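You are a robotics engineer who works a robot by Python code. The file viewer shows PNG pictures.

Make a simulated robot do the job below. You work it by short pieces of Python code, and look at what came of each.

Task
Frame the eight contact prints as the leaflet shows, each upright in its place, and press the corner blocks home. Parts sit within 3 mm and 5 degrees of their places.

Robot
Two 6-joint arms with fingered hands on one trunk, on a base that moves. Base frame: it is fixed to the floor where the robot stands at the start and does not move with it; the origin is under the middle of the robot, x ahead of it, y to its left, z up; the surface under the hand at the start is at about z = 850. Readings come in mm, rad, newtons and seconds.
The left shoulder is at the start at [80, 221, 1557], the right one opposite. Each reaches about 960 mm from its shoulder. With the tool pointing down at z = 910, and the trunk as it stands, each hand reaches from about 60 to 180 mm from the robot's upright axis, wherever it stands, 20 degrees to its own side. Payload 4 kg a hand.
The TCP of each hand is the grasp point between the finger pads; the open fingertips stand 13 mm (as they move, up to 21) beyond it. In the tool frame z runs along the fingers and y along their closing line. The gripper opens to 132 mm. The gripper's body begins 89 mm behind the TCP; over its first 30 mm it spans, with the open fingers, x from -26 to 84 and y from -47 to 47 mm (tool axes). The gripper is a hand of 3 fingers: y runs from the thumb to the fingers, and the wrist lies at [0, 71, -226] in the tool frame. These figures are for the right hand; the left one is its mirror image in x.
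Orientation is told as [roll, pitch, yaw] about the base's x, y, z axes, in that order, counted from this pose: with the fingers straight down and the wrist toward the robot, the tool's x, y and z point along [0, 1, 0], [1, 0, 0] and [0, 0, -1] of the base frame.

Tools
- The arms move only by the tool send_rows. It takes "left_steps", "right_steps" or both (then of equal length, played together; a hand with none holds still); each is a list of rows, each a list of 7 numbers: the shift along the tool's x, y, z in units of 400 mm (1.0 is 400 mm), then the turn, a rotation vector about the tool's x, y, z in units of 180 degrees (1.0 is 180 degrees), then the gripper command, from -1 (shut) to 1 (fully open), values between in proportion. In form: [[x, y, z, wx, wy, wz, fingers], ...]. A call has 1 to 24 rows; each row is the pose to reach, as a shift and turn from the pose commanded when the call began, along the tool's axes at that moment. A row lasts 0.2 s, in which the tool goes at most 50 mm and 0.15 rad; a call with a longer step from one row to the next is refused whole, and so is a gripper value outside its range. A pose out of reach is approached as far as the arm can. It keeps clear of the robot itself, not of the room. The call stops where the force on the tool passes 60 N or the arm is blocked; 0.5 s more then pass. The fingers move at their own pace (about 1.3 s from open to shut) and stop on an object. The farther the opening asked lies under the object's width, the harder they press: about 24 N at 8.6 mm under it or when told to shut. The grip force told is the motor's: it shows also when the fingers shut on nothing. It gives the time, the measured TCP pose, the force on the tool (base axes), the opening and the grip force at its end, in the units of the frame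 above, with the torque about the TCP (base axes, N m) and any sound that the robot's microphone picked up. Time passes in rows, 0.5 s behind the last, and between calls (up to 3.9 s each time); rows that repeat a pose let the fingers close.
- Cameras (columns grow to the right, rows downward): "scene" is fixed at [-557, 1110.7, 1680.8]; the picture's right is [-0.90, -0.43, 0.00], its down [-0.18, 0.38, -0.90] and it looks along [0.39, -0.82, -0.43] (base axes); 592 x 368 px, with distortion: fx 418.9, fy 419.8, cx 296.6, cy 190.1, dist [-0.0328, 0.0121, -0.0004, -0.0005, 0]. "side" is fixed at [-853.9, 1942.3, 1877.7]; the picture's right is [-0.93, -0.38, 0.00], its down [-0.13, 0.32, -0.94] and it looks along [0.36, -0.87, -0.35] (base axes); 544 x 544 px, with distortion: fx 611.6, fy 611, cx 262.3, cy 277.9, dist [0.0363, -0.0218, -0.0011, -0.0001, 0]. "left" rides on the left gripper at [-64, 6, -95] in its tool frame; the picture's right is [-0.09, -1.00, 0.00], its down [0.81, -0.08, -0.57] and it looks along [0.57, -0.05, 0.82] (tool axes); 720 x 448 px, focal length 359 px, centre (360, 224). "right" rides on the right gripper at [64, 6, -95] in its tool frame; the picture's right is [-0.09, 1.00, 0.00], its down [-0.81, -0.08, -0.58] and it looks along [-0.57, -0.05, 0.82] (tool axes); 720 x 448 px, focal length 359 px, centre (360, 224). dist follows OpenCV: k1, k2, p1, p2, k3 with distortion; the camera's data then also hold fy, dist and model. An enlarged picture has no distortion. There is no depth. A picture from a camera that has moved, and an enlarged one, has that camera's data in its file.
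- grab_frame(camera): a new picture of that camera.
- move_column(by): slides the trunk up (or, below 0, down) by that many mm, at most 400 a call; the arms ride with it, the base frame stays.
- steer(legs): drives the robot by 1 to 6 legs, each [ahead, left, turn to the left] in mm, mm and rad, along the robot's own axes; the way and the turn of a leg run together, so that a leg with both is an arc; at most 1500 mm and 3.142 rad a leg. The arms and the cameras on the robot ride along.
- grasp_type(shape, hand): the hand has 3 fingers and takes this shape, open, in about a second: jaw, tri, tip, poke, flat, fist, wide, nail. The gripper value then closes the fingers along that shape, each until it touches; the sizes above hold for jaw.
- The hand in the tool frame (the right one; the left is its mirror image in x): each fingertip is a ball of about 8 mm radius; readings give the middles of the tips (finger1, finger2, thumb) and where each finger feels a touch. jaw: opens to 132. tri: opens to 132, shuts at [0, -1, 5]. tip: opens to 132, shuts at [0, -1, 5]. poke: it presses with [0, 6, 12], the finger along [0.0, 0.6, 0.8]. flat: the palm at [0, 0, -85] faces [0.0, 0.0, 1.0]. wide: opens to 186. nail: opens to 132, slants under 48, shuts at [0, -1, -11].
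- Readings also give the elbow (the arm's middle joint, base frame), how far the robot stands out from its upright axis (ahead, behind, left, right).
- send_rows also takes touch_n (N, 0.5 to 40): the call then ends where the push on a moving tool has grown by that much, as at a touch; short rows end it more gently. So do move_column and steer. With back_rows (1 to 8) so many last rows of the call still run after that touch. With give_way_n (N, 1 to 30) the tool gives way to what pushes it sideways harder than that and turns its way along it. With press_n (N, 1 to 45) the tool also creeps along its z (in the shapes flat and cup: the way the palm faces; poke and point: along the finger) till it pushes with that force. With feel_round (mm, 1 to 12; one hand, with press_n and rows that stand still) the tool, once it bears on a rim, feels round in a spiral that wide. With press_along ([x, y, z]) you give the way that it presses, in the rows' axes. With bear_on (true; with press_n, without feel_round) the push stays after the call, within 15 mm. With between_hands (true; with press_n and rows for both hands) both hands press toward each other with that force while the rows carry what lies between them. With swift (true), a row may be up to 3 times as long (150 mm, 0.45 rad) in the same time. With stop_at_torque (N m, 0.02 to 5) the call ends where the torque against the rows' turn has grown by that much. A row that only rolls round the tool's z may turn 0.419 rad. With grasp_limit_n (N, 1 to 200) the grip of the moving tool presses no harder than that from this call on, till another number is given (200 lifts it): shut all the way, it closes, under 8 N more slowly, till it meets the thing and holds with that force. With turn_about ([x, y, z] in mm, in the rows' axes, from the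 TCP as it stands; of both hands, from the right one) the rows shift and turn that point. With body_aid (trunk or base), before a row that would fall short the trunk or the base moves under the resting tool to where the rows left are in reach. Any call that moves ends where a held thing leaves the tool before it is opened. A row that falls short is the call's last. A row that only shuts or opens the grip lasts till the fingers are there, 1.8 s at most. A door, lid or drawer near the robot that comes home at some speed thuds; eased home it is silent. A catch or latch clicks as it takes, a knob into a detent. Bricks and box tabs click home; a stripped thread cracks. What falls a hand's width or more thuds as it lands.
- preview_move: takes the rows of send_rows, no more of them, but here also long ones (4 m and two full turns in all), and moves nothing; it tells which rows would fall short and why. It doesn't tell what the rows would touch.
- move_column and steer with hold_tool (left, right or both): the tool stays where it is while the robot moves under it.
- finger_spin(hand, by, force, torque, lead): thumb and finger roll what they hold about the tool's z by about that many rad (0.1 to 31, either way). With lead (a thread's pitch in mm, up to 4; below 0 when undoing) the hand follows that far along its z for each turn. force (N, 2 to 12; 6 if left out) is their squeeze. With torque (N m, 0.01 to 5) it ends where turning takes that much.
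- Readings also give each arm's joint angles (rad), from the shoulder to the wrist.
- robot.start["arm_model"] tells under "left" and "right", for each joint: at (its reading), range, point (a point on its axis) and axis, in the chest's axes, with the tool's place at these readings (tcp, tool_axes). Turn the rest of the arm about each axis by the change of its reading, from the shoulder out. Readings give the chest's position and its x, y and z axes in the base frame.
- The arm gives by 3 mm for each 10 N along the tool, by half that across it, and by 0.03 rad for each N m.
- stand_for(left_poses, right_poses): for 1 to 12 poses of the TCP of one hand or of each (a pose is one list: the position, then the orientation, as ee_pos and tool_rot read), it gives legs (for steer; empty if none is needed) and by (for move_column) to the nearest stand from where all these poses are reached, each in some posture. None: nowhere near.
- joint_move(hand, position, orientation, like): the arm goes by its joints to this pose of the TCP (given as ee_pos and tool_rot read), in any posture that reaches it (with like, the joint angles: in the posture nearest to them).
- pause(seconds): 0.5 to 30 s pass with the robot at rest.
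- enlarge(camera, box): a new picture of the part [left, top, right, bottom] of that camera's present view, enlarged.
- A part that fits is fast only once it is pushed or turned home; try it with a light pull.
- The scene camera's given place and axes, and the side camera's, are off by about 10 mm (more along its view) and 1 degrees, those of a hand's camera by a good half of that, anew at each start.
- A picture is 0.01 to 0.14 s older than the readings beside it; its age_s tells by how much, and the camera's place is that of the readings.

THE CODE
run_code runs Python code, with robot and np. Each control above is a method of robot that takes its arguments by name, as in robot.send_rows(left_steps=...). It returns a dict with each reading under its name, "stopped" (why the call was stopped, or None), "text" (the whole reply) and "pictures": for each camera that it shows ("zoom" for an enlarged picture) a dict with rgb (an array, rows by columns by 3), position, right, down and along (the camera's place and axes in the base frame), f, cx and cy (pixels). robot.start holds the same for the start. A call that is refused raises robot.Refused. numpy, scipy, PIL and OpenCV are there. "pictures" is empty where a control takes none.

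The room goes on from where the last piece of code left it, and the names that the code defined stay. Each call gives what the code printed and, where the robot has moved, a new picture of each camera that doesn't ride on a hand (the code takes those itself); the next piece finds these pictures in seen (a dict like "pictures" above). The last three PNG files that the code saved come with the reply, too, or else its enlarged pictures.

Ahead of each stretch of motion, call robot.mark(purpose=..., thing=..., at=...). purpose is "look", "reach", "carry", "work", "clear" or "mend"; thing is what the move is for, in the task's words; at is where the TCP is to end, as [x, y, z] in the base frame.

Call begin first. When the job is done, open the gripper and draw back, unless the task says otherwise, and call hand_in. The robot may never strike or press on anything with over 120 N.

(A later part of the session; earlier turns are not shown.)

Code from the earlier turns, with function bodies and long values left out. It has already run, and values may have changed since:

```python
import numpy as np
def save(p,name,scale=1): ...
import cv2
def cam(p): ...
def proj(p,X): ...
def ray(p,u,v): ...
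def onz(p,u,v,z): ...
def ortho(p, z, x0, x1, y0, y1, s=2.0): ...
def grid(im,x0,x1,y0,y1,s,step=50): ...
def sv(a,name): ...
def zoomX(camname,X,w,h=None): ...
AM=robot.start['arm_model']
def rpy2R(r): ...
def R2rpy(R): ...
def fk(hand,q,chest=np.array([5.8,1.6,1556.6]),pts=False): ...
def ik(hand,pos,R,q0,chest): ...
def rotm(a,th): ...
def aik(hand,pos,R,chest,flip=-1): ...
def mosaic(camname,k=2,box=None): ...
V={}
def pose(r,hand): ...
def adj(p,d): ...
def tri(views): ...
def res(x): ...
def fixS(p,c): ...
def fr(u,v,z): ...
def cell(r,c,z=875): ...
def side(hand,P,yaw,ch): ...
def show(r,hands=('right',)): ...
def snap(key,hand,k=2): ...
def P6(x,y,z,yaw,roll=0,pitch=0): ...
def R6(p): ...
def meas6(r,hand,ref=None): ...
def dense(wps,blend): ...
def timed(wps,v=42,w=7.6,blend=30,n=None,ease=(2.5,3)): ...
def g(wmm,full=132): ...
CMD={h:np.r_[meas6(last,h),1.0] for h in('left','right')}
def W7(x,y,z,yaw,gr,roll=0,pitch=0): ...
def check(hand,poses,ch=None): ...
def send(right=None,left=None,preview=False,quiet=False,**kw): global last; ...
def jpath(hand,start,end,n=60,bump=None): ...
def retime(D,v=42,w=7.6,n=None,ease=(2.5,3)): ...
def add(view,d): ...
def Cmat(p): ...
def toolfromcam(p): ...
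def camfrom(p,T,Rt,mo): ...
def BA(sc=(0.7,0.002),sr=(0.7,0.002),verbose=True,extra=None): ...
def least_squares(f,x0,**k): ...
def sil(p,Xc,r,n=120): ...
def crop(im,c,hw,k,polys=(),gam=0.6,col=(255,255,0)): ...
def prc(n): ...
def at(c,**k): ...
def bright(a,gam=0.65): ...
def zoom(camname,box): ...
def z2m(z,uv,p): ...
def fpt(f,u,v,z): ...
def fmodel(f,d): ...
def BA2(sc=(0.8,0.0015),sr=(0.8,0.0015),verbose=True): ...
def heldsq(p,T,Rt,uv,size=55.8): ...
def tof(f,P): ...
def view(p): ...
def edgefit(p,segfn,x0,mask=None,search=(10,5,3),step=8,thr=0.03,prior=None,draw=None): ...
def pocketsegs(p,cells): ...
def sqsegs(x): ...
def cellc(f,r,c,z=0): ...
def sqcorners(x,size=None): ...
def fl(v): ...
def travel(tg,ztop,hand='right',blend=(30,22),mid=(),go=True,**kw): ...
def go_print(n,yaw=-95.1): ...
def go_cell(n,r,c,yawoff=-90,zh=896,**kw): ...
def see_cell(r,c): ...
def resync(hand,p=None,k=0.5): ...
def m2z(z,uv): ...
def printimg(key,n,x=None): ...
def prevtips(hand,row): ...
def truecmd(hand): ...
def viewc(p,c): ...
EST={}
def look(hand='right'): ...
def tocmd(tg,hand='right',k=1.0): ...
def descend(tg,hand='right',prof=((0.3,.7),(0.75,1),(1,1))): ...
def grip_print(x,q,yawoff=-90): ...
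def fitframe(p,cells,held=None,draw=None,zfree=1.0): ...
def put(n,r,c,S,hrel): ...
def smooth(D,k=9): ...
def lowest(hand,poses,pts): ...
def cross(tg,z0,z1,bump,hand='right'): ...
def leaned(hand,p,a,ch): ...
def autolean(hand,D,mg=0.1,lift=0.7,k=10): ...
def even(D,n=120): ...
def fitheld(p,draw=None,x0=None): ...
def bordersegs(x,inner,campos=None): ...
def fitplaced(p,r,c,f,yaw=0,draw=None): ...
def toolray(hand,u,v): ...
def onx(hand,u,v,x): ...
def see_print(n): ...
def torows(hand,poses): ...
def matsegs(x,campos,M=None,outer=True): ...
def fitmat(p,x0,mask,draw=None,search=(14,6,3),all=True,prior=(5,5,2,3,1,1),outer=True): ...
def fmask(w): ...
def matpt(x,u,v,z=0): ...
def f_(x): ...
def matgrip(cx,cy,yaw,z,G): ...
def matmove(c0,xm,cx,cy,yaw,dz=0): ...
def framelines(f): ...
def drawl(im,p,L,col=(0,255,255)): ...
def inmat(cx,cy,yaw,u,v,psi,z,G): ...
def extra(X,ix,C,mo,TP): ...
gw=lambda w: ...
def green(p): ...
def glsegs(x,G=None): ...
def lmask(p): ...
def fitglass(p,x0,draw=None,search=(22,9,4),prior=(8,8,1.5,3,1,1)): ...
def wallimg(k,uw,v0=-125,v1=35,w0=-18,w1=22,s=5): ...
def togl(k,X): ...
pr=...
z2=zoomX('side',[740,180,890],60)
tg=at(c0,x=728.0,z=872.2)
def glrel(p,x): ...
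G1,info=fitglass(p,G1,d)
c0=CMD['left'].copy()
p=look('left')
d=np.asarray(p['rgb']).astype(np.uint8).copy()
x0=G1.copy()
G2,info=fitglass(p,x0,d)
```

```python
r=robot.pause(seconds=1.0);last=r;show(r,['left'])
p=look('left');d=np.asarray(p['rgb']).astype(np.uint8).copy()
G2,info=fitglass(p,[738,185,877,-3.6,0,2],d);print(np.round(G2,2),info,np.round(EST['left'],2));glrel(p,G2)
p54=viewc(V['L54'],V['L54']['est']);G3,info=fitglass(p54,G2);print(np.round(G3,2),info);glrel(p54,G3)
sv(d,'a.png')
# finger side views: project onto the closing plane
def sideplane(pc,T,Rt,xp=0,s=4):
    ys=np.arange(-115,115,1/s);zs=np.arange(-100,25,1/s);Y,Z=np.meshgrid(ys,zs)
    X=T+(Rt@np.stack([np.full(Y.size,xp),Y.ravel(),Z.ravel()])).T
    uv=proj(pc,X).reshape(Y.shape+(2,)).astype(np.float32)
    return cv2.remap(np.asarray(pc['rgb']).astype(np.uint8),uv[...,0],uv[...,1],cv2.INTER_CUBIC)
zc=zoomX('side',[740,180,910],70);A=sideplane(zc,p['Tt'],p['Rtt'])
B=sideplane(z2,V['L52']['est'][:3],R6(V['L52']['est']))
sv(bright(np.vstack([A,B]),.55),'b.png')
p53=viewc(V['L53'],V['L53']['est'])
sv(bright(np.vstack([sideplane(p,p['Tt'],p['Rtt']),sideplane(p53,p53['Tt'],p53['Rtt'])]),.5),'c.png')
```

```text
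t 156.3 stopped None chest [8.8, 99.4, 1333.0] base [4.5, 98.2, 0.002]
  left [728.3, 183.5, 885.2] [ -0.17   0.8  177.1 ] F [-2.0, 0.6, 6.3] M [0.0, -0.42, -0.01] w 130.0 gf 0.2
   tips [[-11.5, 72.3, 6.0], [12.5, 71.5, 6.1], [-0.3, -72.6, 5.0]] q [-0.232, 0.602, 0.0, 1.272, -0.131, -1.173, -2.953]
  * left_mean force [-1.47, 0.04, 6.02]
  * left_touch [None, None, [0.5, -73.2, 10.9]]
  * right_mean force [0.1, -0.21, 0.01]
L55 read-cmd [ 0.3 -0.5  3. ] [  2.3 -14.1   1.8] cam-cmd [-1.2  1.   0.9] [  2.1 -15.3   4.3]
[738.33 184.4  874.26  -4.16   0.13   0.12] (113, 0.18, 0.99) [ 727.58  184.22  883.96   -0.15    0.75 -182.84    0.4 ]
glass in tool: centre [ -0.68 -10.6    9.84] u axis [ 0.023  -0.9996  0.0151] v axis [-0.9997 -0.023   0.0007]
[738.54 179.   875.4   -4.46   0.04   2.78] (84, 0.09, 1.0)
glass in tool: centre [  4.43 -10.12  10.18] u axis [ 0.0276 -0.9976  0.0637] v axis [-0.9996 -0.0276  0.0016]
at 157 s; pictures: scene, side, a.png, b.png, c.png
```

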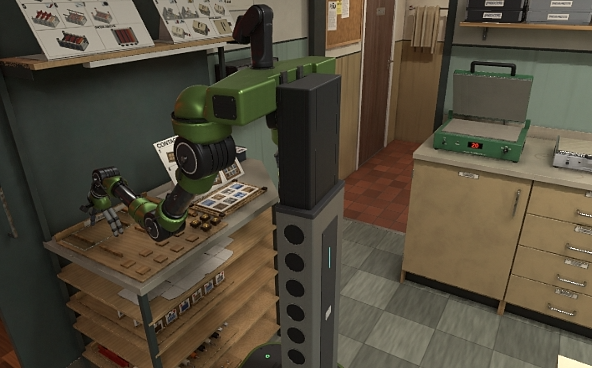

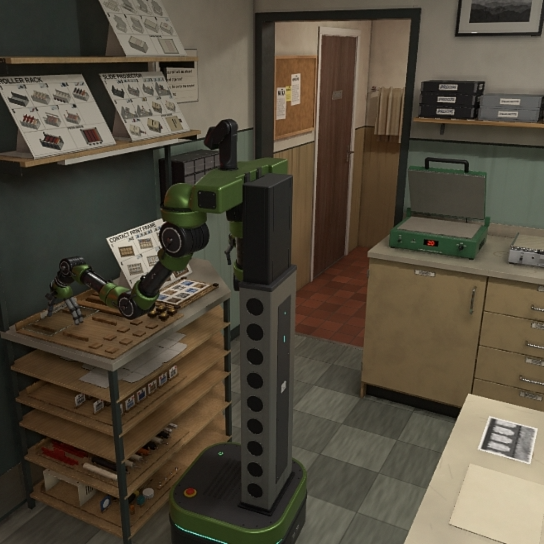

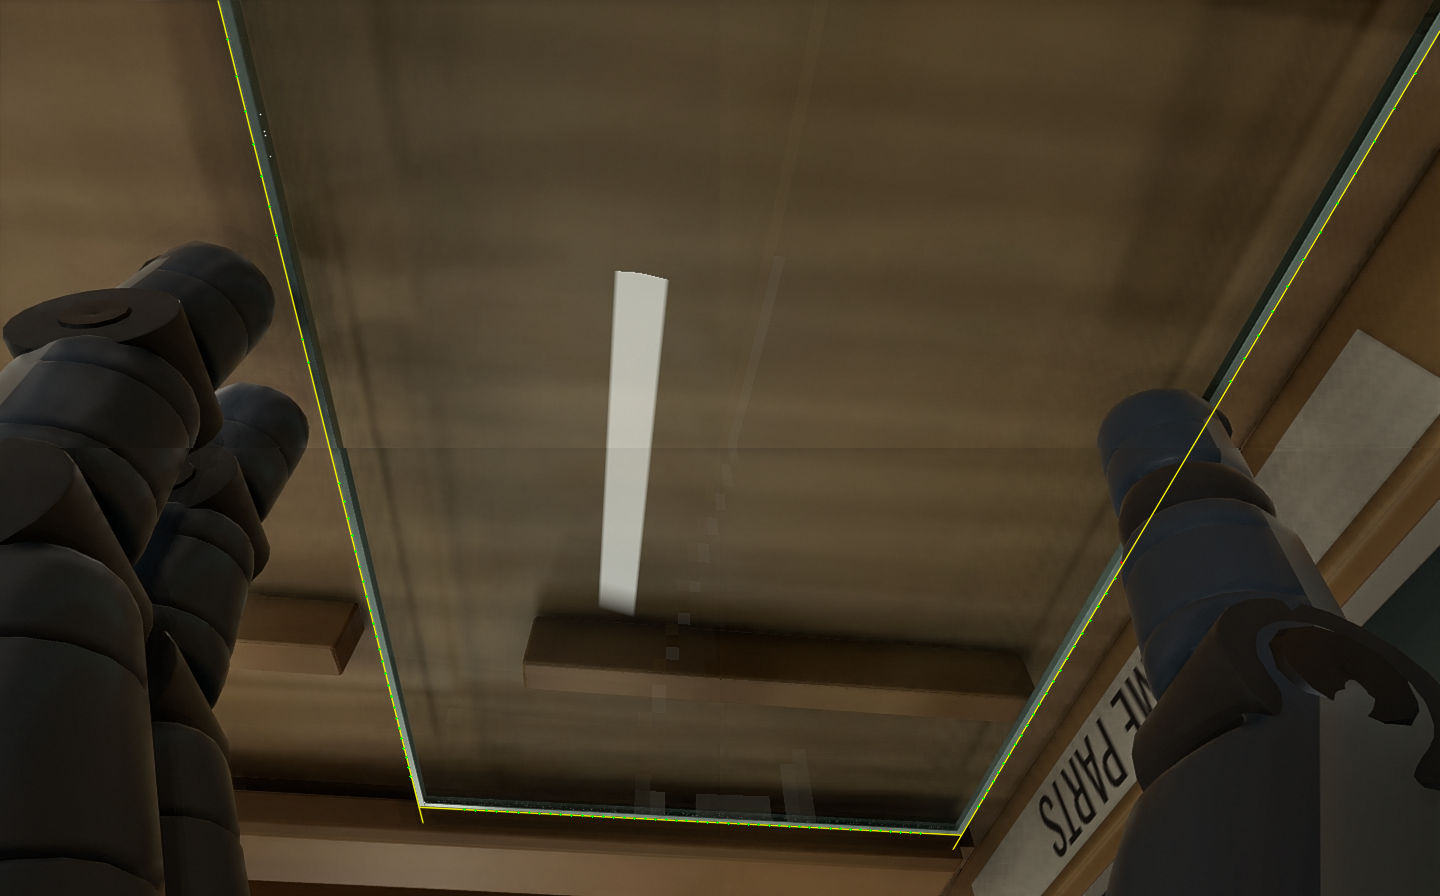

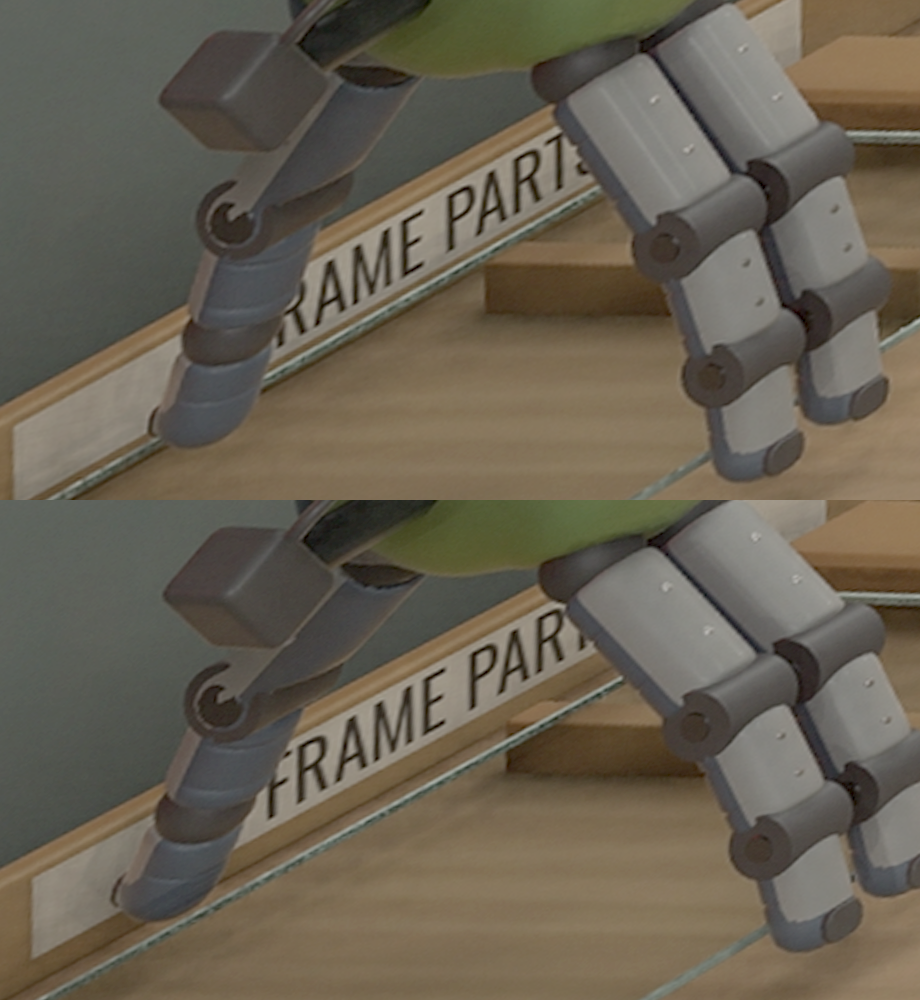

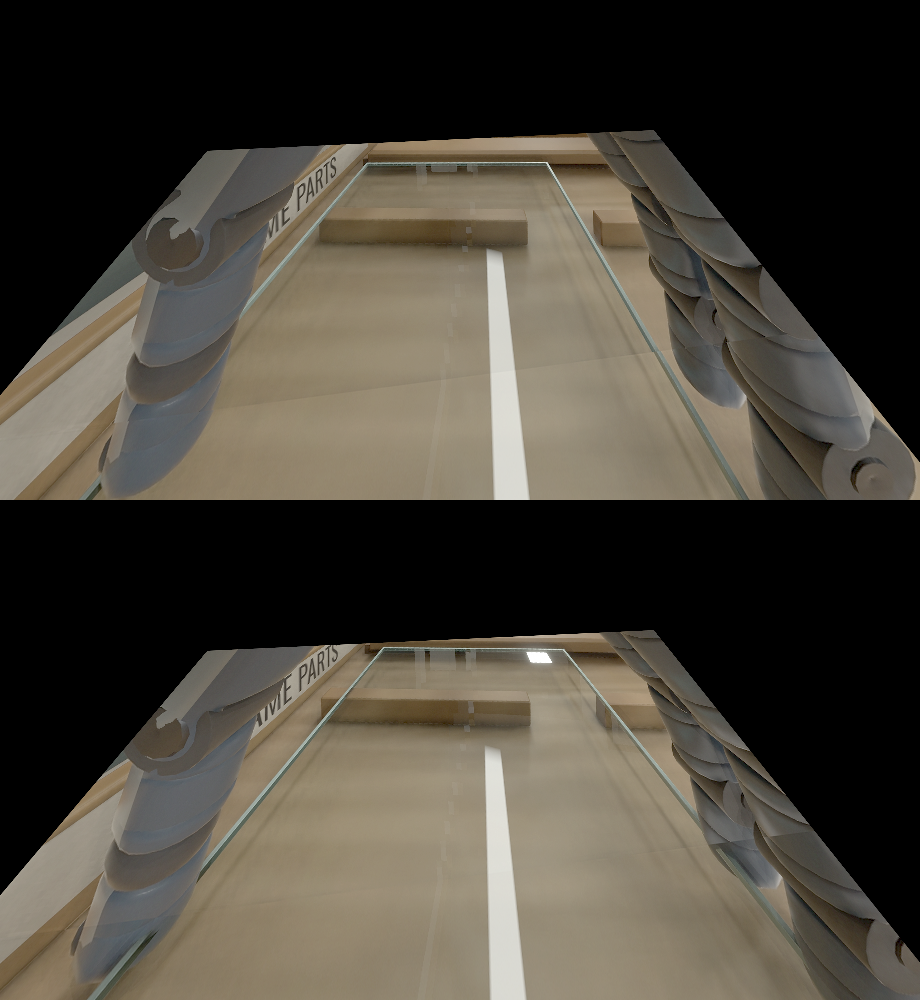

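```python
PT=13.;OP=58
def cradle(cx,cy,zb,th,vb,pt=PT,op=OP):
    # zb: height of the fingers' ball centres, vb: their distance from the glass centre
    ev=np.array([-np.sin(np.radians(th)),np.cos(np.radians(th))]);p_=np.radians(pt);yb=op/2+8
    dv=yb*np.cos(p_)-5*np.sin(p_);dw=-yb*np.sin(p_)-5*np.cos(p_);out={}
    for h,s in(('left',1),('right',-1)):
        xy=np.array([cx,cy])+s*ev*(vb-dv)
        out[h]=W7(xy[0],xy[1],zb-dw,th+90*s,g(op) if h=='right' else gw(op),0,pt)
    return out
ch0=np.array(last['chest position'])
path=[(740,220,869.3),(740,220,899),(640,170,899),(540,80,899),(490,-50,899),(470,-180,899),(467.6,-278,899),(467.6,-278,879)]
for dz in(0,40,80,120,160):
    print('dz',dz)
    for h in('left','right'):
        print('  ',h,check(h,[cradle(*q,-5,140)[h] for q in path],ch0+[0,0,dz]))
```

```text
dz 0
   left -0.3/None -0.2/None 0.08/1.28 0.12/1.73 0.31/1.82 0.52/1.67 0.68/1.43 0.72/1.39
   right 0.63/0.77 0.57/0.86 0.37/1.47 0.16/1.87 -0.09/1.94 -0.29/1.78 -0.37/1.53 -0.35/1.5
dz 40
   left -0.44/None -0.33/None 0.14/1.2 0.17/1.66 0.38/1.75 0.59/1.6 0.76/1.35 0.8/1.3
   right 0.55/0.58 0.65/0.73 0.43/1.39 0.22/1.79 -0.04/1.86 -0.24/1.71 -0.32/1.46 -0.29/1.41
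dz 80
   left -0.6/None -0.48/None 0.21/1.09 0.24/1.57 0.45/1.66 0.67/1.51 0.84/1.25 0.88/1.2
   right -0.25/None 0.48/0.51 0.5/1.3 0.29/1.71 0.02/1.78 -0.18/1.62 -0.25/1.36 -0.22/1.31
dz 120
   left -0.78/None -0.65/None 0.28/0.95 0.3/1.47 0.52/1.56 0.75/1.41 0.92/1.14 0.96/1.07
   right -0.44/None -0.29/None 0.57/1.18 0.35/1.61 0.09/1.68 -0.12/1.52 -0.18/1.25 -0.14/1.19
dz 160
   left -0.98/None -0.83/None 0.37/0.77 0.37/1.35 0.59/1.45 0.83/1.29 0.95/0.99 0.87/0.9
   right -0.64/None -0.49/None 0.65/1.04 0.42/1.5 0.16/1.57 -0.04/1.4 -0.09/1.12 -0.05/1.04
at 157 s; pictures: none, as the robot has not moved
```

```python
def cradle2(cx,cy,zb,th,vb,pt=PT,op=OP):
    # right hand with the thumb outside
    ev=np.array([-np.sin(np.radians(th)),np.cos(np.radians(th))]);p_=np.radians(pt);yb=op/2+9
    dv=yb*np.cos(p_)-4*np.sin(p_);dw=-yb*np.sin(p_)-4*np.cos(p_)
    xy=np.array([cx,cy])-ev*(vb-dv)
    return W7(xy[0],xy[1],zb-dw,th+90,g(op),0,-pt)
path=[(732,220,869.3),(732,220,899),(640,170,899),(540,80,899),(490,-50,899),(470,-180,899),(467.6,-278,899),(467.6,-278,879)]
for dz in(-60,-30,0):
    print('dz',dz)
    print('   L ',check('left',[cradle(*q,-5,140)['left'] for q in path],ch0+[0,0,dz]))
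    print('   R ',check('right',[cradle(*q,-5,140)['right'] for q in path],ch0+[0,0,dz]))
    print('   R2',check('right',[cradle2(*q,-5,140) for q in path],ch0+[0,0,dz]))
for dz in(-30,60,150):
  for bx in(0,-100):
    print('dz',dz,'bx',bx,[ (by,check('left',[cradle(*path[-2],-5.75,140)['left']],ch0+[bx,by,dz]),check('right',[cradle(*path[-2],-5.75,140)['right']],ch0+[bx,by,dz])) for by in(-100,-200,-300,-400)])
print(AM['right']['range'])
```

```text
dz -60
   L  0.18/0.63 0.13/0.72 0.01/1.38 0.03/1.82 0.21/1.91 0.41/1.76 0.57/1.52 0.6/1.49
   R  0.51/0.99 0.46/1.05 0.28/1.56 0.07/1.95 -0.16/2.03 -0.35/1.87 -0.43/1.62 -0.42/1.6
   R2 0.15/0.59 0.08/0.67 -0.22/1.39 -0.35/1.89 -0.29/2.12 -0.16/2.1 -0.04/1.95 0.01/1.93
dz -30
   L  0.25/0.5 0.18/0.63 0.04/1.33 0.07/1.78 0.26/1.87 0.46/1.72 0.62/1.48 0.66/1.45
   R  0.56/0.92 0.51/0.99 0.32/1.52 0.11/1.91 -0.13/1.99 -0.32/1.83 -0.41/1.58 -0.38/1.55
   R2 0.25/0.46 0.15/0.59 -0.16/1.35 -0.29/1.86 -0.22/2.08 -0.08/2.06 0.03/1.92 0.08/1.89
dz 0
   L  -0.22/None 0.25/0.5 0.08/1.28 0.12/1.73 0.31/1.82 0.52/1.67 0.68/1.43 0.72/1.39
   R  0.61/0.84 0.56/0.92 0.37/1.47 0.16/1.87 -0.09/1.94 -0.29/1.78 -0.37/1.53 -0.35/1.5
   R2 -0.23/None 0.25/0.46 -0.1/1.31 -0.22/1.82 -0.15/2.04 -0.01/2.02 0.11/1.88 0.15/1.85
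dz -30 bx 0 [(-100, '0.45/1.72', '-0.32/1.85'), (-200, '0.3/1.9', '-0.19/2.02'), (-300, '0.13/1.99', '-0.02/2.13'), (-400, '-0.04/2.01', '0.16/2.15')]
dz -30 bx -100 [(-100, '0.49/1.36', '-0.18/1.52'), (-200, '0.33/1.54', '-0.08/1.7'), (-300, '0.17/1.64', '0.06/1.8'), (-400, '0.02/1.66', '0.2/1.83')]
dz 60 bx 0 [(-100, '0.62/1.56', '-0.21/1.68'), (-200, '0.46/1.73', '-0.07/1.86'), (-300, '0.28/1.83', '0.11/1.96'), (-400, '0.09/1.85', '0.32/1.99')]
dz 60 bx -100 [(-100, '0.65/1.17', '-0.06/1.35'), (-200, '0.47/1.37', '0.05/1.54'), (-300, '0.31/1.47', '0.19/1.64'), (-400, '0.15/1.49', '0.35/1.67')]
dz 150 bx 0 [(-100, '0.79/1.32', '-0.06/1.45'), (-200, '0.62/1.51', '0.08/1.64'), (-300, '0.43/1.61', '0.26/1.74'), (-400, '0.23/1.62', '0.48/1.76')]
dz 150 bx -100 [(-100, '0.82/0.86', '0.1/1.09'), (-200, '0.63/1.11', '0.19/1.3'), (-300, '0.46/1.23', '0.34/1.41'), (-400, '0.3/1.25', '0.5/1.44')]
[[-1.8675, 1.8675], [-1.15192, 2.16421], [0.0, 0.0], [0.03491, 2.56563], [-2.86234, 2.86234], [-2.00713, 2.00713], [-3.00197, 3.00197]]
at 157 s; pictures: none, as the robot has not moved
```

```python
truecmd('left')
c0=CMD['left'].copy()
th0=np.radians(c0[5]+180);tp=c0[:2]+72.9*np.array([np.cos(th0),np.sin(th0)])
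robot.mark(purpose="mend",thing="glass",at=[729,220,883])
ds=np.array([0,1,3,6,10,14,18,22,26,30,34,37,39,40.5,41])
pr=[]
for d_ in ds:
    yw=c0[5]+3.8*d_/41;t_=np.radians(yw+180);q=tp+np.array([1.5,41])*d_/41-72.9*np.array([np.cos(t_),np.sin(t_)])
    pr.append(at(c0,x=q[0],y=q[1],yaw=yw))
print(check('left',pr))
r=send(left=pr,press_n=6.5)
truecmd('left')
p=look('left');d=np.asarray(p['rgb']).astype(np.uint8).copy()
G2,info=fitglass(p,[739.5,221,874.8,-1.5,0,0],d,search=(40,15,6,3));print(np.round(G2,2),info,np.round(EST['left'],2))
sv(d,'a.png');save(zoomX('side',[740,190,880],100),'b.png')
```

```text
truecmd [ 727.93  183.94  883.06   -0.      0.03 -183.  ] was [ 728.   184.   882.2    0.     0.  -183. ] rms 0.36
0.04/1.23 0.04/1.23 0.04/1.23 0.05/1.23 0.05/1.23 0.05/1.24 0.05/1.24 0.05/1.24 0.05/1.24 0.05/1.25 0.05/1.25 0.05/1.25 0.06/1.25 0.06/1.25 0.06/1.25
left meas-cmd [  0.77 -36.1    1.34  -0.17   0.83  -3.7 ]
t 157.5 stopped stopped in row 1 (left hand): the held thing left the tool; the commanded pose is now the measured one chest [9.8, 100.0, 1330.9] base [4.5, 98.2, 0.002]
  left [730.1, 184.0, 884.4] [ -0.17   0.86 177.1 ] F [1.3, 0.7, 1.0] M [-0.03, -0.12, -0.01] w 129.4 gf 0.1
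   tips [[-11.8, 72.1, 4.6], [12.1, 73.1, 5.0], [0.4, -74.2, 3.9]] q [-0.234, 0.602, 0.0, 1.274, -0.133, -1.171, -2.953]
  * left_touch [None, None, [0.2, -74.1, 10.9]]
  * left joints allow a turn about the tool's z of [0.0, -1.745]
  * stopped in row 1 (left hand) the held thing left the tool; the commanded pose is now the measured one
truecmd [ 728.78  184.16  883.96   -0.13    0.68 -182.91] was [ 730.1   184.    884.4    -0.17    0.86 -182.9 ] rms 0.24
L56 read-cmd [ 1.3 -0.2  0.4] [ 0.7 -3.2  0.1] cam-cmd [0.3 1.  0.9] [-0.1 -2.9  1. ]
too few edges
[739.5 221.  874.8  -1.5   0.    0. ] None [ 729.49  184.52  884.56   -0.15    0.84 -182.88    0.4 ]
at 158 s; pictures: scene, side, a.png, b.png
```

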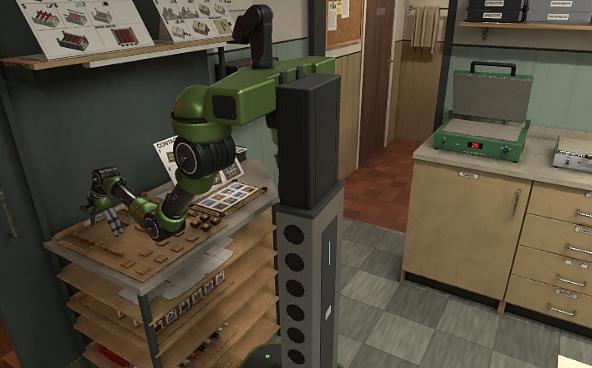

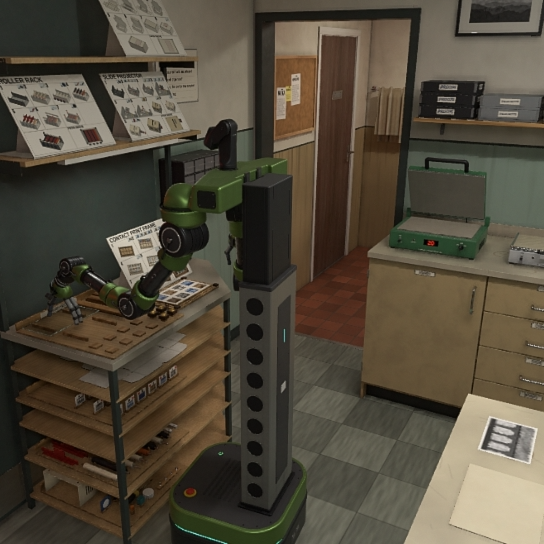

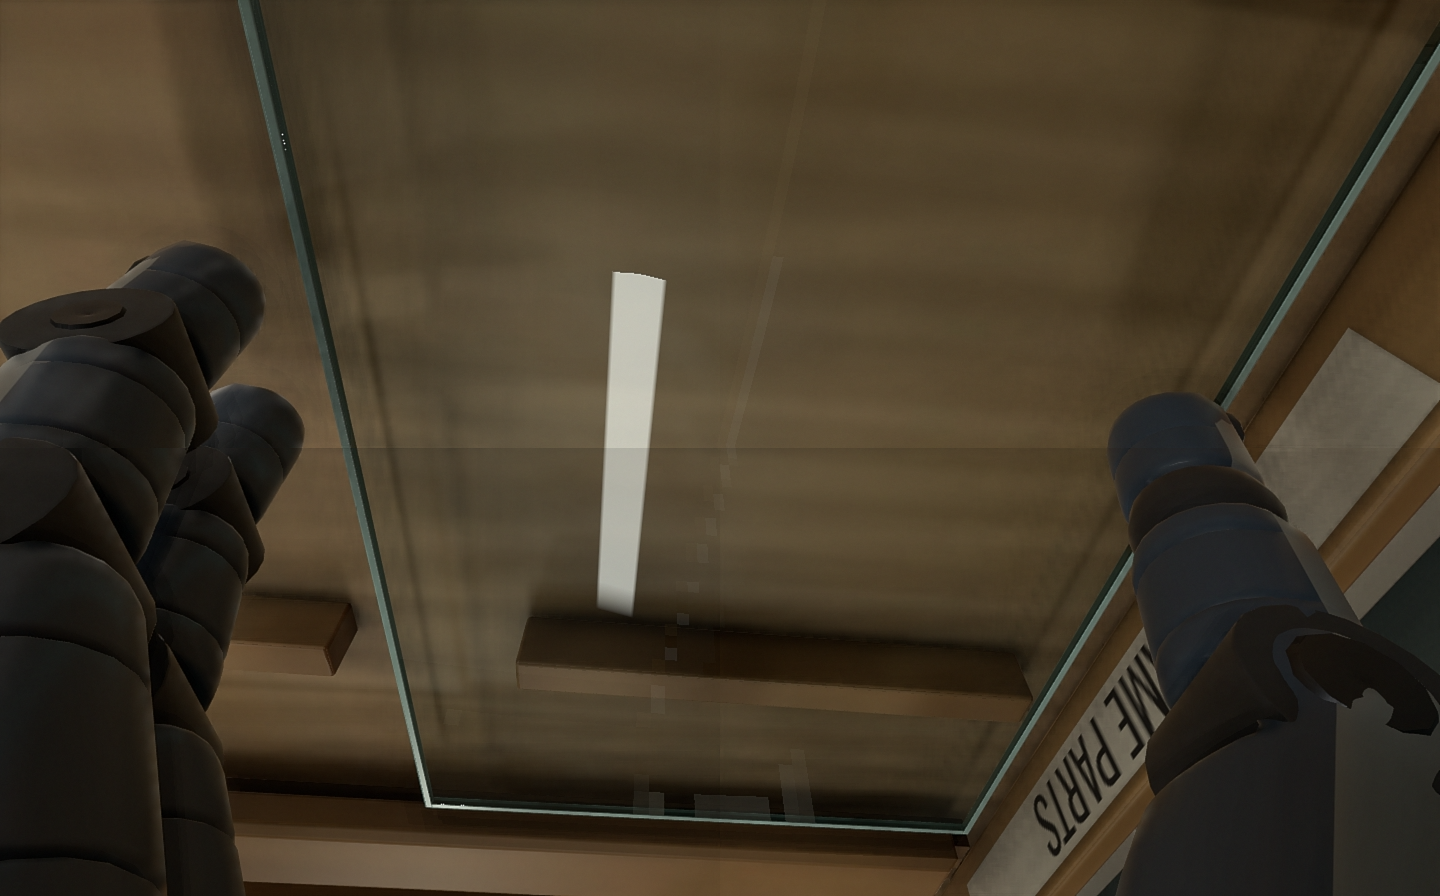

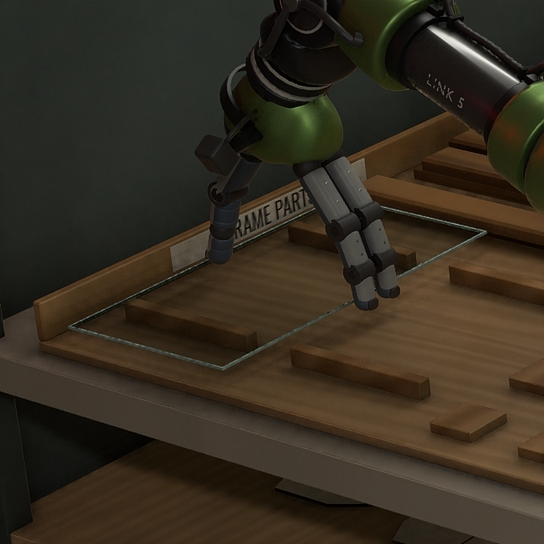

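```python
c0=CMD['left'].copy()
th0=np.radians(c0[5]+180);tp=c0[:2]+72.9*np.array([np.cos(th0),np.sin(th0)])
ds=np.array([0,0,0,1,3,6,10,14,18,22,26,30,34,37,39,40.5,41])
pr=[]
for i,d_ in enumerate(ds):
    yw=c0[5]+3.8*d_/41;t_=np.radians(yw+180);q=tp+np.array([0.5,41])*d_/41-72.9*np.array([np.cos(t_),np.sin(t_)])
    pr.append(at(c0,x=q[0],y=q[1],yaw=yw,roll=0,pitch=0))
r=send(left=pr,press_n=6.5)
truecmd('left')
p=look('left');d=np.asarray(p['rgb']).astype(np.uint8).copy()
G2,info=fitglass(p,[739.5,221,874.8,-1.5,0,0],d,search=(40,15,6,3));print(np.round(G2,2),info,np.round(EST['left'],2))
sv(d,'a.png');save(zoomX('side',[740,190,880],100),'b.png')
```

```text
left meas-cmd [ 0.91 -0.72  0.54  0.    0.8  -0.75]
t 161.1 stopped None chest [9.8, 100.3, 1332.3] base [4.5, 98.2, 0.002]
  left [730.1, 219.6, 884.5] [   0.      0.8  -179.85] F [-1.1, -2.8, 7.1] M [-0.01, -0.56, -0.22] w 130.4 gf 0.0
   tips [[-11.8, 72.1, 4.6], [12.1, 73.1, 5.0], [0.2, -75.4, 4.0]] q [-0.178, 0.586, 0.0, 1.297, -0.127, -1.18, -2.953]
  * left_touch [None, None, [0.1, -75.5, 10.4]]
  * left joints allow a turn about the tool's z of [0.0, -1.745]
truecmd [ 729.3   220.15  881.03    0.01    0.01 -179.11] was [ 729.19  220.32  883.96    0.      0.   -179.11] rms 0.25
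L57 read-cmd [ 0.8 -0.6  3.5] [  0.2 -13.9 -12.9] cam-cmd [-0.5 -0.3  3.2] [ -1.3 -13.   -9.7]
[742.71 220.37 875.06  -1.56   0.13   0.32] (119, 0.08, 1.0) [ 729.44  219.79  884.01    0.04    0.7  -179.7     0.4 ]
at 161 s; pictures: scene, side, a.png, b.png
```

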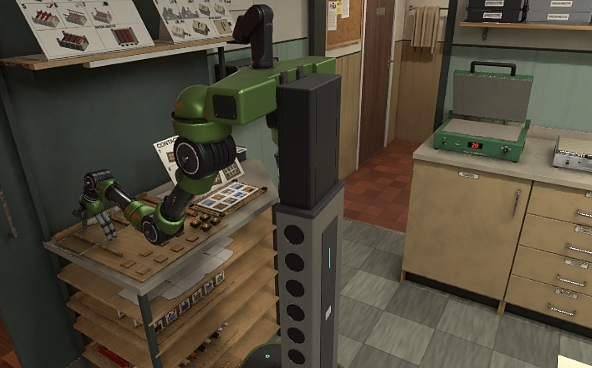

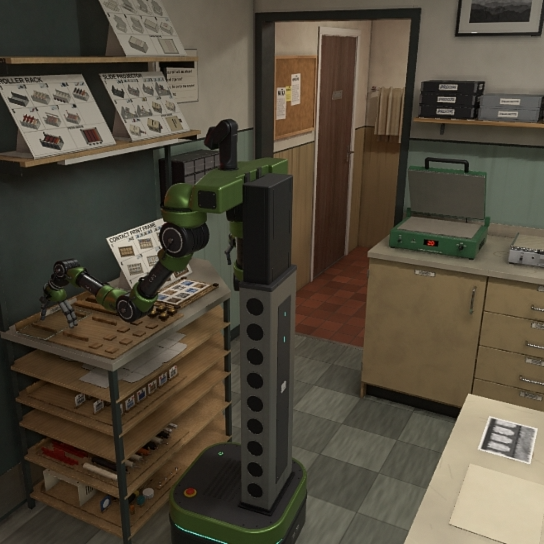

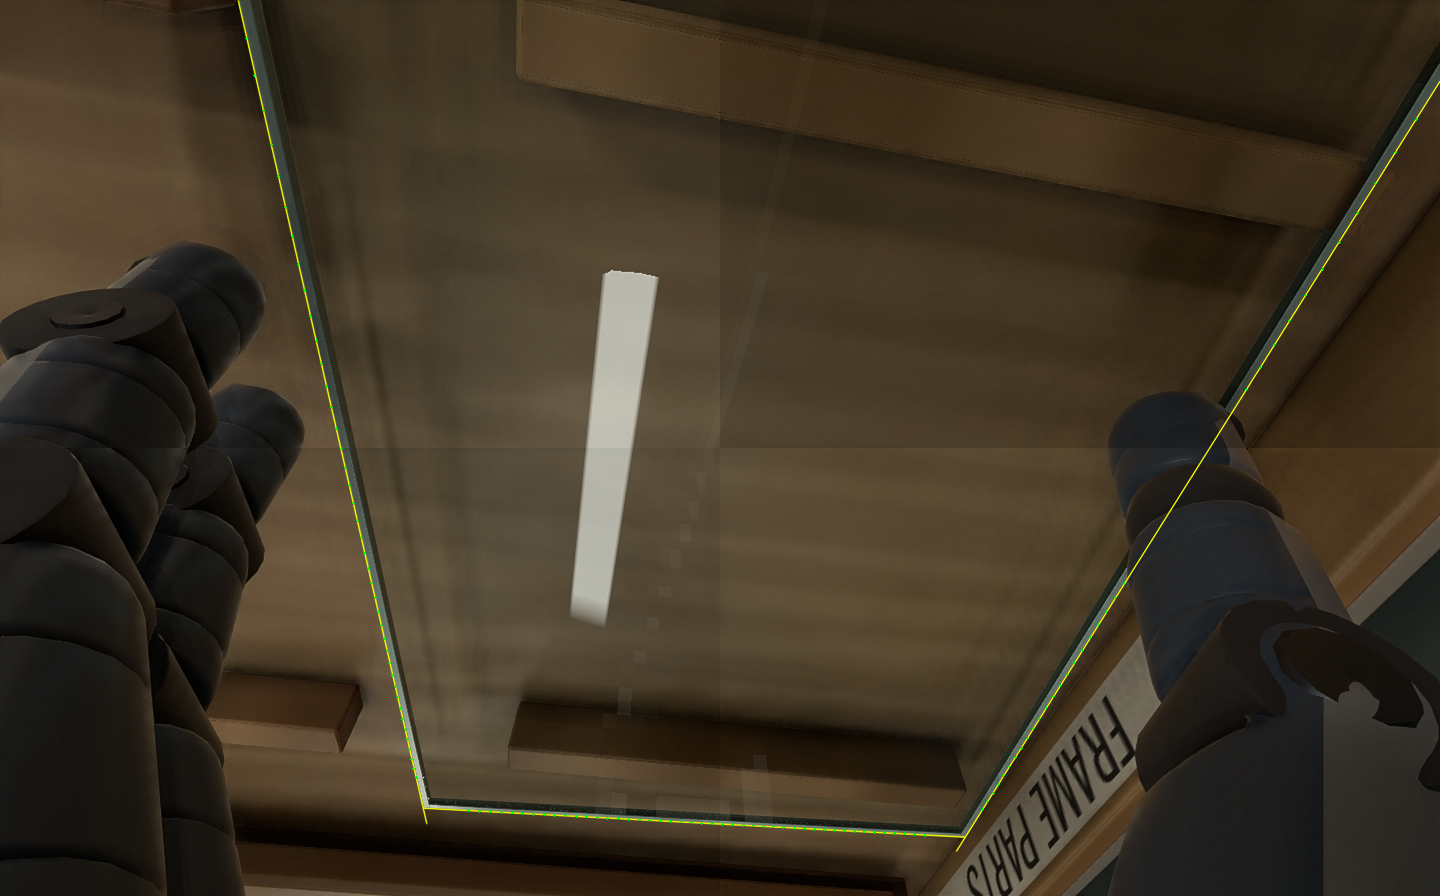

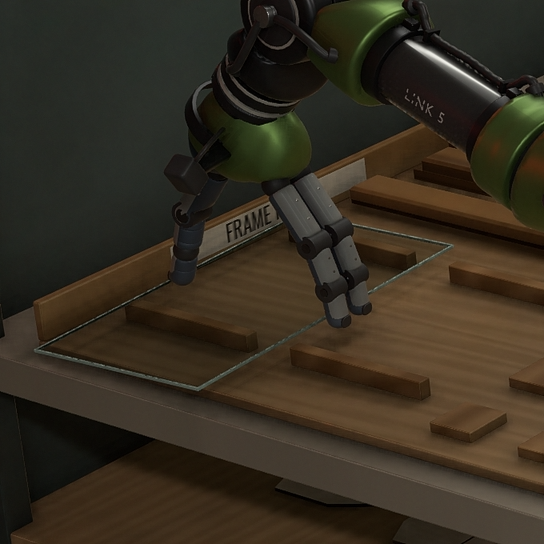

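```python
ch0=np.array(last['chest position']);GC=(742.5,220.4);GT=-1.56
for dz in(-35,-45,-55,-65):
    print(dz,[ (h,check(h,[cradle(*GC,z,GT,vb)[h] for z,vb in((869,147),(869,135),(860,150),(885,150))],ch0+[0,0,dz])) for h in('left','right')])
DZ=50
hov=cradle(*GC,869.3+DZ+3,GT,147)
def handpts(hand,op):
    s=1 if hand=='right' else -1;y=op/2+8
    P_=[(x,y+8,13) for x in(-20,20)]+[(0,-y-8,13)]+[(x,max(y+8,58),-40) for x in(-24,24)]+[(0,-max(y+8,60),-45)]+[(s*84,yy,zz) for yy in(-15,25) for zz in(-85,-120)]+[(x,yy,-110) for x in(-47,47) for yy in(-47,60)]
    return np.array(P_,float)
def sweep(hand,poses,full):
    return np.array([[p[:3]+R6(p)@q for q in handpts(hand,(p[6]+1)/2*full)] for p in poses])
c0=CMD['left'].copy();s1=at(c0,z=905,x=724)
for bump in([0,-.12,0,.25,0,0,0],[0,-.2,0,.4,0,0,0],[0,0,0,0,0,0,0]):
    D=jpath('left',s1,hov['left'],40,bump);S=sweep('left',D,186)
    print(bump,'yaw',np.round(D[[0,-2,-1],5],1),'zmin',np.round(S[...,2].min(1)[::4]),'xmax',np.round(S[...,0].max(1)[::4]),'ymin',np.round(S[...,1].min(1)[::4]),'ymax',round(S[...,1].max()))
    print(check('left',D[::4]))
print(np.round(hov['left'],1),np.round(hov['right'],1))
save(zoomX('scene',[800,350,900],200),'a.png')
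```

```text
-35 [('left', '0.27/0.57 0.27/0.6 0.29/0.51 0.23/0.62'), ('right', '0.54/0.76 0.56/0.74 0.55/0.74 0.51/0.81')]
-45 [('left', '0.24/0.61 0.25/0.64 0.26/0.56 0.21/0.66'), ('right', '0.52/0.79 0.54/0.77 0.53/0.77 0.49/0.84')]
-55 [('left', '0.22/0.65 0.23/0.68 0.24/0.61 0.19/0.69'), ('right', '0.5/0.82 0.52/0.8 0.51/0.8 0.47/0.86')]
-65 [('left', '0.2/0.68 0.21/0.71 0.22/0.64 0.18/0.72'), ('right', '0.49/0.84 0.51/0.82 0.5/0.83 0.46/0.88')]
[0, -0.12, 0, 0.25, 0, 0, 0] yaw [-179.1   83.3   88.4] zmin [892. 894. 904. 918. 933. 941. 941. 933. 924. 909.] xmax [805. 792. 788. 792. 809. 860. 888. 890. 871. 844.] ymin [172. 133.  95.  95. 113. 160. 198. 225. 262. 277.] ymax 417
0.05/1.33 0.51/1.35 0.66/1.35 0.6/1.33 0.55/1.29 0.5/1.23 0.44/1.15 0.38/1.05 0.32/0.92 0.27/0.77
[0, -0.2, 0, 0.4, 0, 0, 0] yaw [-179.1   83.2   88.4] zmin [892. 899. 913. 930. 945. 953. 951. 940. 927. 909.] xmax [805. 788. 779. 779. 787. 837. 870. 878. 866. 842.] ymin [172. 134.  97.  96. 114. 160. 197. 223. 261. 276.] ymax 417
0.05/1.33 0.51/1.4 0.66/1.45 0.6/1.46 0.55/1.44 0.5/1.38 0.44/1.29 0.38/1.17 0.32/1.01 0.27/0.81
[0, 0, 0, 0, 0, 0, 0] yaw [-179.1   83.4   88.4] zmin [892. 882. 884. 894. 907. 916. 919. 918. 916. 907.] xmax [805. 799. 806. 809. 835. 885. 906. 901. 872. 847.] ymin [172. 132.  94.  93. 113. 160. 199. 226. 263. 277.] ymax 417
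0.05/1.33 0.51/1.26 0.66/1.19 0.6/1.12 0.55/1.05 0.49/0.99 0.43/0.92 0.38/0.85 0.32/0.77 0.27/0.7
[745.6 332.4 935.5   0.   13.   88.4  -0.4] [739.4 108.4 935.5   0.   13.  -91.6  -0.1]
Traceback (most recent call last):
  File "code94", line 18, in <module>
    save(zoomX('scene',[800,350,900],200),'a.png')
         ~~~~~^^^^^^^^^^^^^^^^^^^^^^^^^^^
  File "code4", line 6, in zoomX
    return robot.enlarge(camera=camname,box=[float(uv[0]-w/2),float(uv[1]-h/2),float(uv[0]+w/2),float(uv[1]+h/2)])['pictures']['zoom']
           ~~~~~~~~~~~~~^^^^^^^^^^^^^^^^^^^^^^^^^^^^^^^^^^^^^^^^^^^^^^^^^^^^^^^^^^^^^^^^^^^^^^^^^^^^^^^^^^^^^^^^^^
Refused: -57.44822880767498 is not a number from 0 to 592
at 161 s; pictures: none, as the robot has not moved
```

```python
za=zoom('scene',[0,110,240,259]);d=za['rgb'].copy()
for X in([750,420,870],[750,500,1100],[850,420,870],[880,330,850],[900,330,850],[850,330,950]):
    u,v=proj(za,X)[0];cv2.circle(d,(int(u),int(v)),3,(255,0,0),-1)
sv(cv2.resize(bright(d),None,fx=2,fy=2,interpolation=cv2.INTER_CUBIC),'a.png')
zb=zoom('side',[0,0,544,544]);d=cv2.resize(bright(zb['rgb']),None,fx=2,fy=2,interpolation=cv2.INTER_CUBIC)
for c_,col in(((4.5,98),(0,255,0)),((-230,0),(255,255,0)),((-300,-420),(255,0,0))):
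    t=np.linspace(0,6.283,60);X=np.stack([c_[0]+310*np.cos(t),c_[1]+310*np.sin(t),0*t],-1)
    cv2.polylines(d,[np.round(2*proj(zb,X)).astype(np.int32)],True,col,1)
sv(d,'b.png')
zc=zoom('scene',[0,0,592,368]);d=cv2.resize(bright(zc['rgb']),None,fx=2,fy=2,interpolation=cv2.INTER_CUBIC)
for c_,col in(((4.5,98),(0,255,0)),((-230,0),(255,255,0)),((-300,-420),(255,0,0))):
    t=np.linspace(0,6.283,60);X=np.stack([c_[0]+310*np.cos(t),c_[1]+310*np.sin(t),0*t],-1)
    cv2.polylines(d,[np.round(2*proj(zc,X)).astype(np.int32)],True,col,1)
sv(d,'c.png')
```

```text
at 161 s; pictures: a.png, b.png, c.png
```

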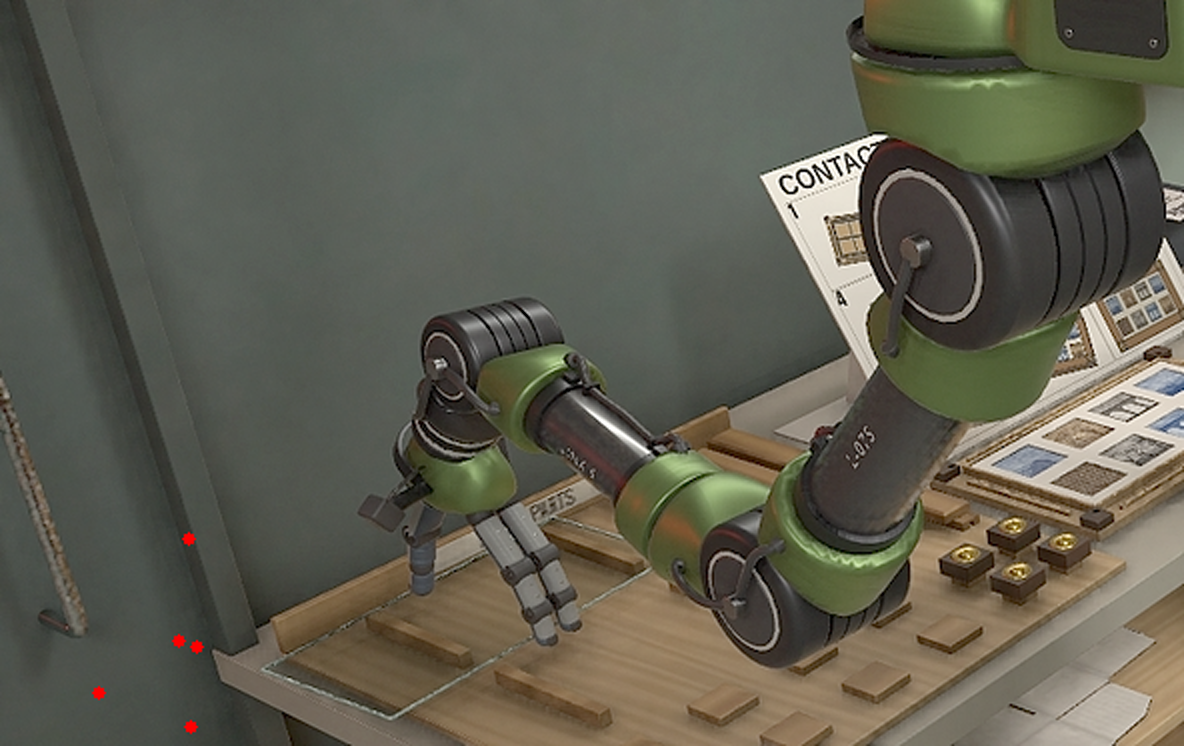

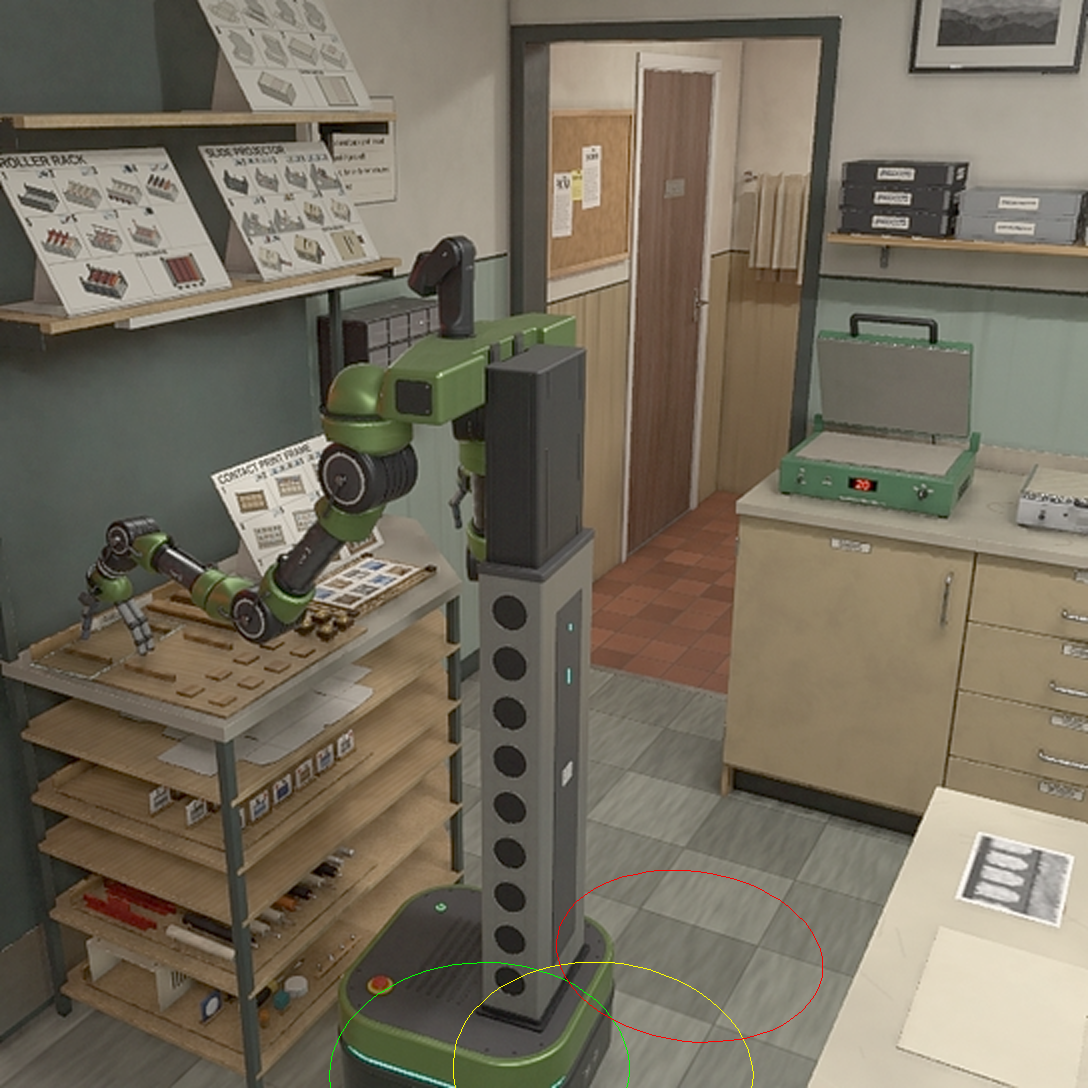

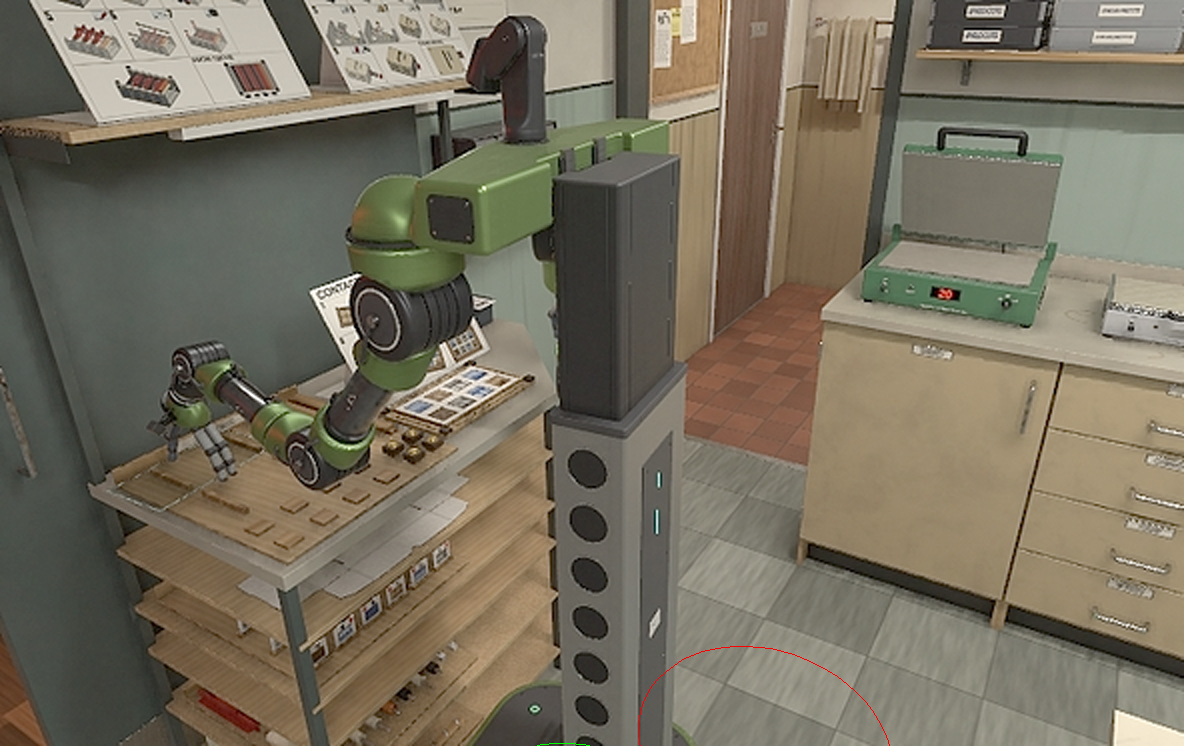

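```python
cs=[matpt(G2,su*73.2,sv_*134.3) for su,sv_ in((1,1),(-1,1))]
print(np.round(cs,1),np.round(2*proj(za,cs),1))
off=np.array([264,669])-2*proj(za,cs[0])[0];print(off,np.array([394,718])-2*proj(za,cs[1])[0])
for nm,uv in(('post fl',(228,655)),('post fr',(259,645)),('table corner',(214,651))):
    q=(np.array(uv)-off)/2;print(nm,np.round(onz(za,*q,850)))
for z in(850,900):print('other table',np.round(onz(zb,470,395,z)),np.round(onz(zb,405,540,z)))
print('counter',np.round(onz(zb,363,396,0)),np.round(onz(zb,455,416,0)))
```

```text
[[819.5 352.6 875. ]
 [673.2 356.6 875.8]] [[213.6 651. ]
 [345.7 700.6]]
[50.38917462 17.96790187] [48.32280265 17.3887874 ]
post fl [906. 328. 850.]
post fr [898. 308. 850.]
table corner [921. 328. 850.]
other table [-819.  124.  850.] [-738.  820.  850.]
other table [-820.  213.  900.] [-743.  875.  900.]
counter [ -219. -1134.     0.] [ -733. -1122.     0.]
at 161 s; pictures: none, as the robot has not moved
```

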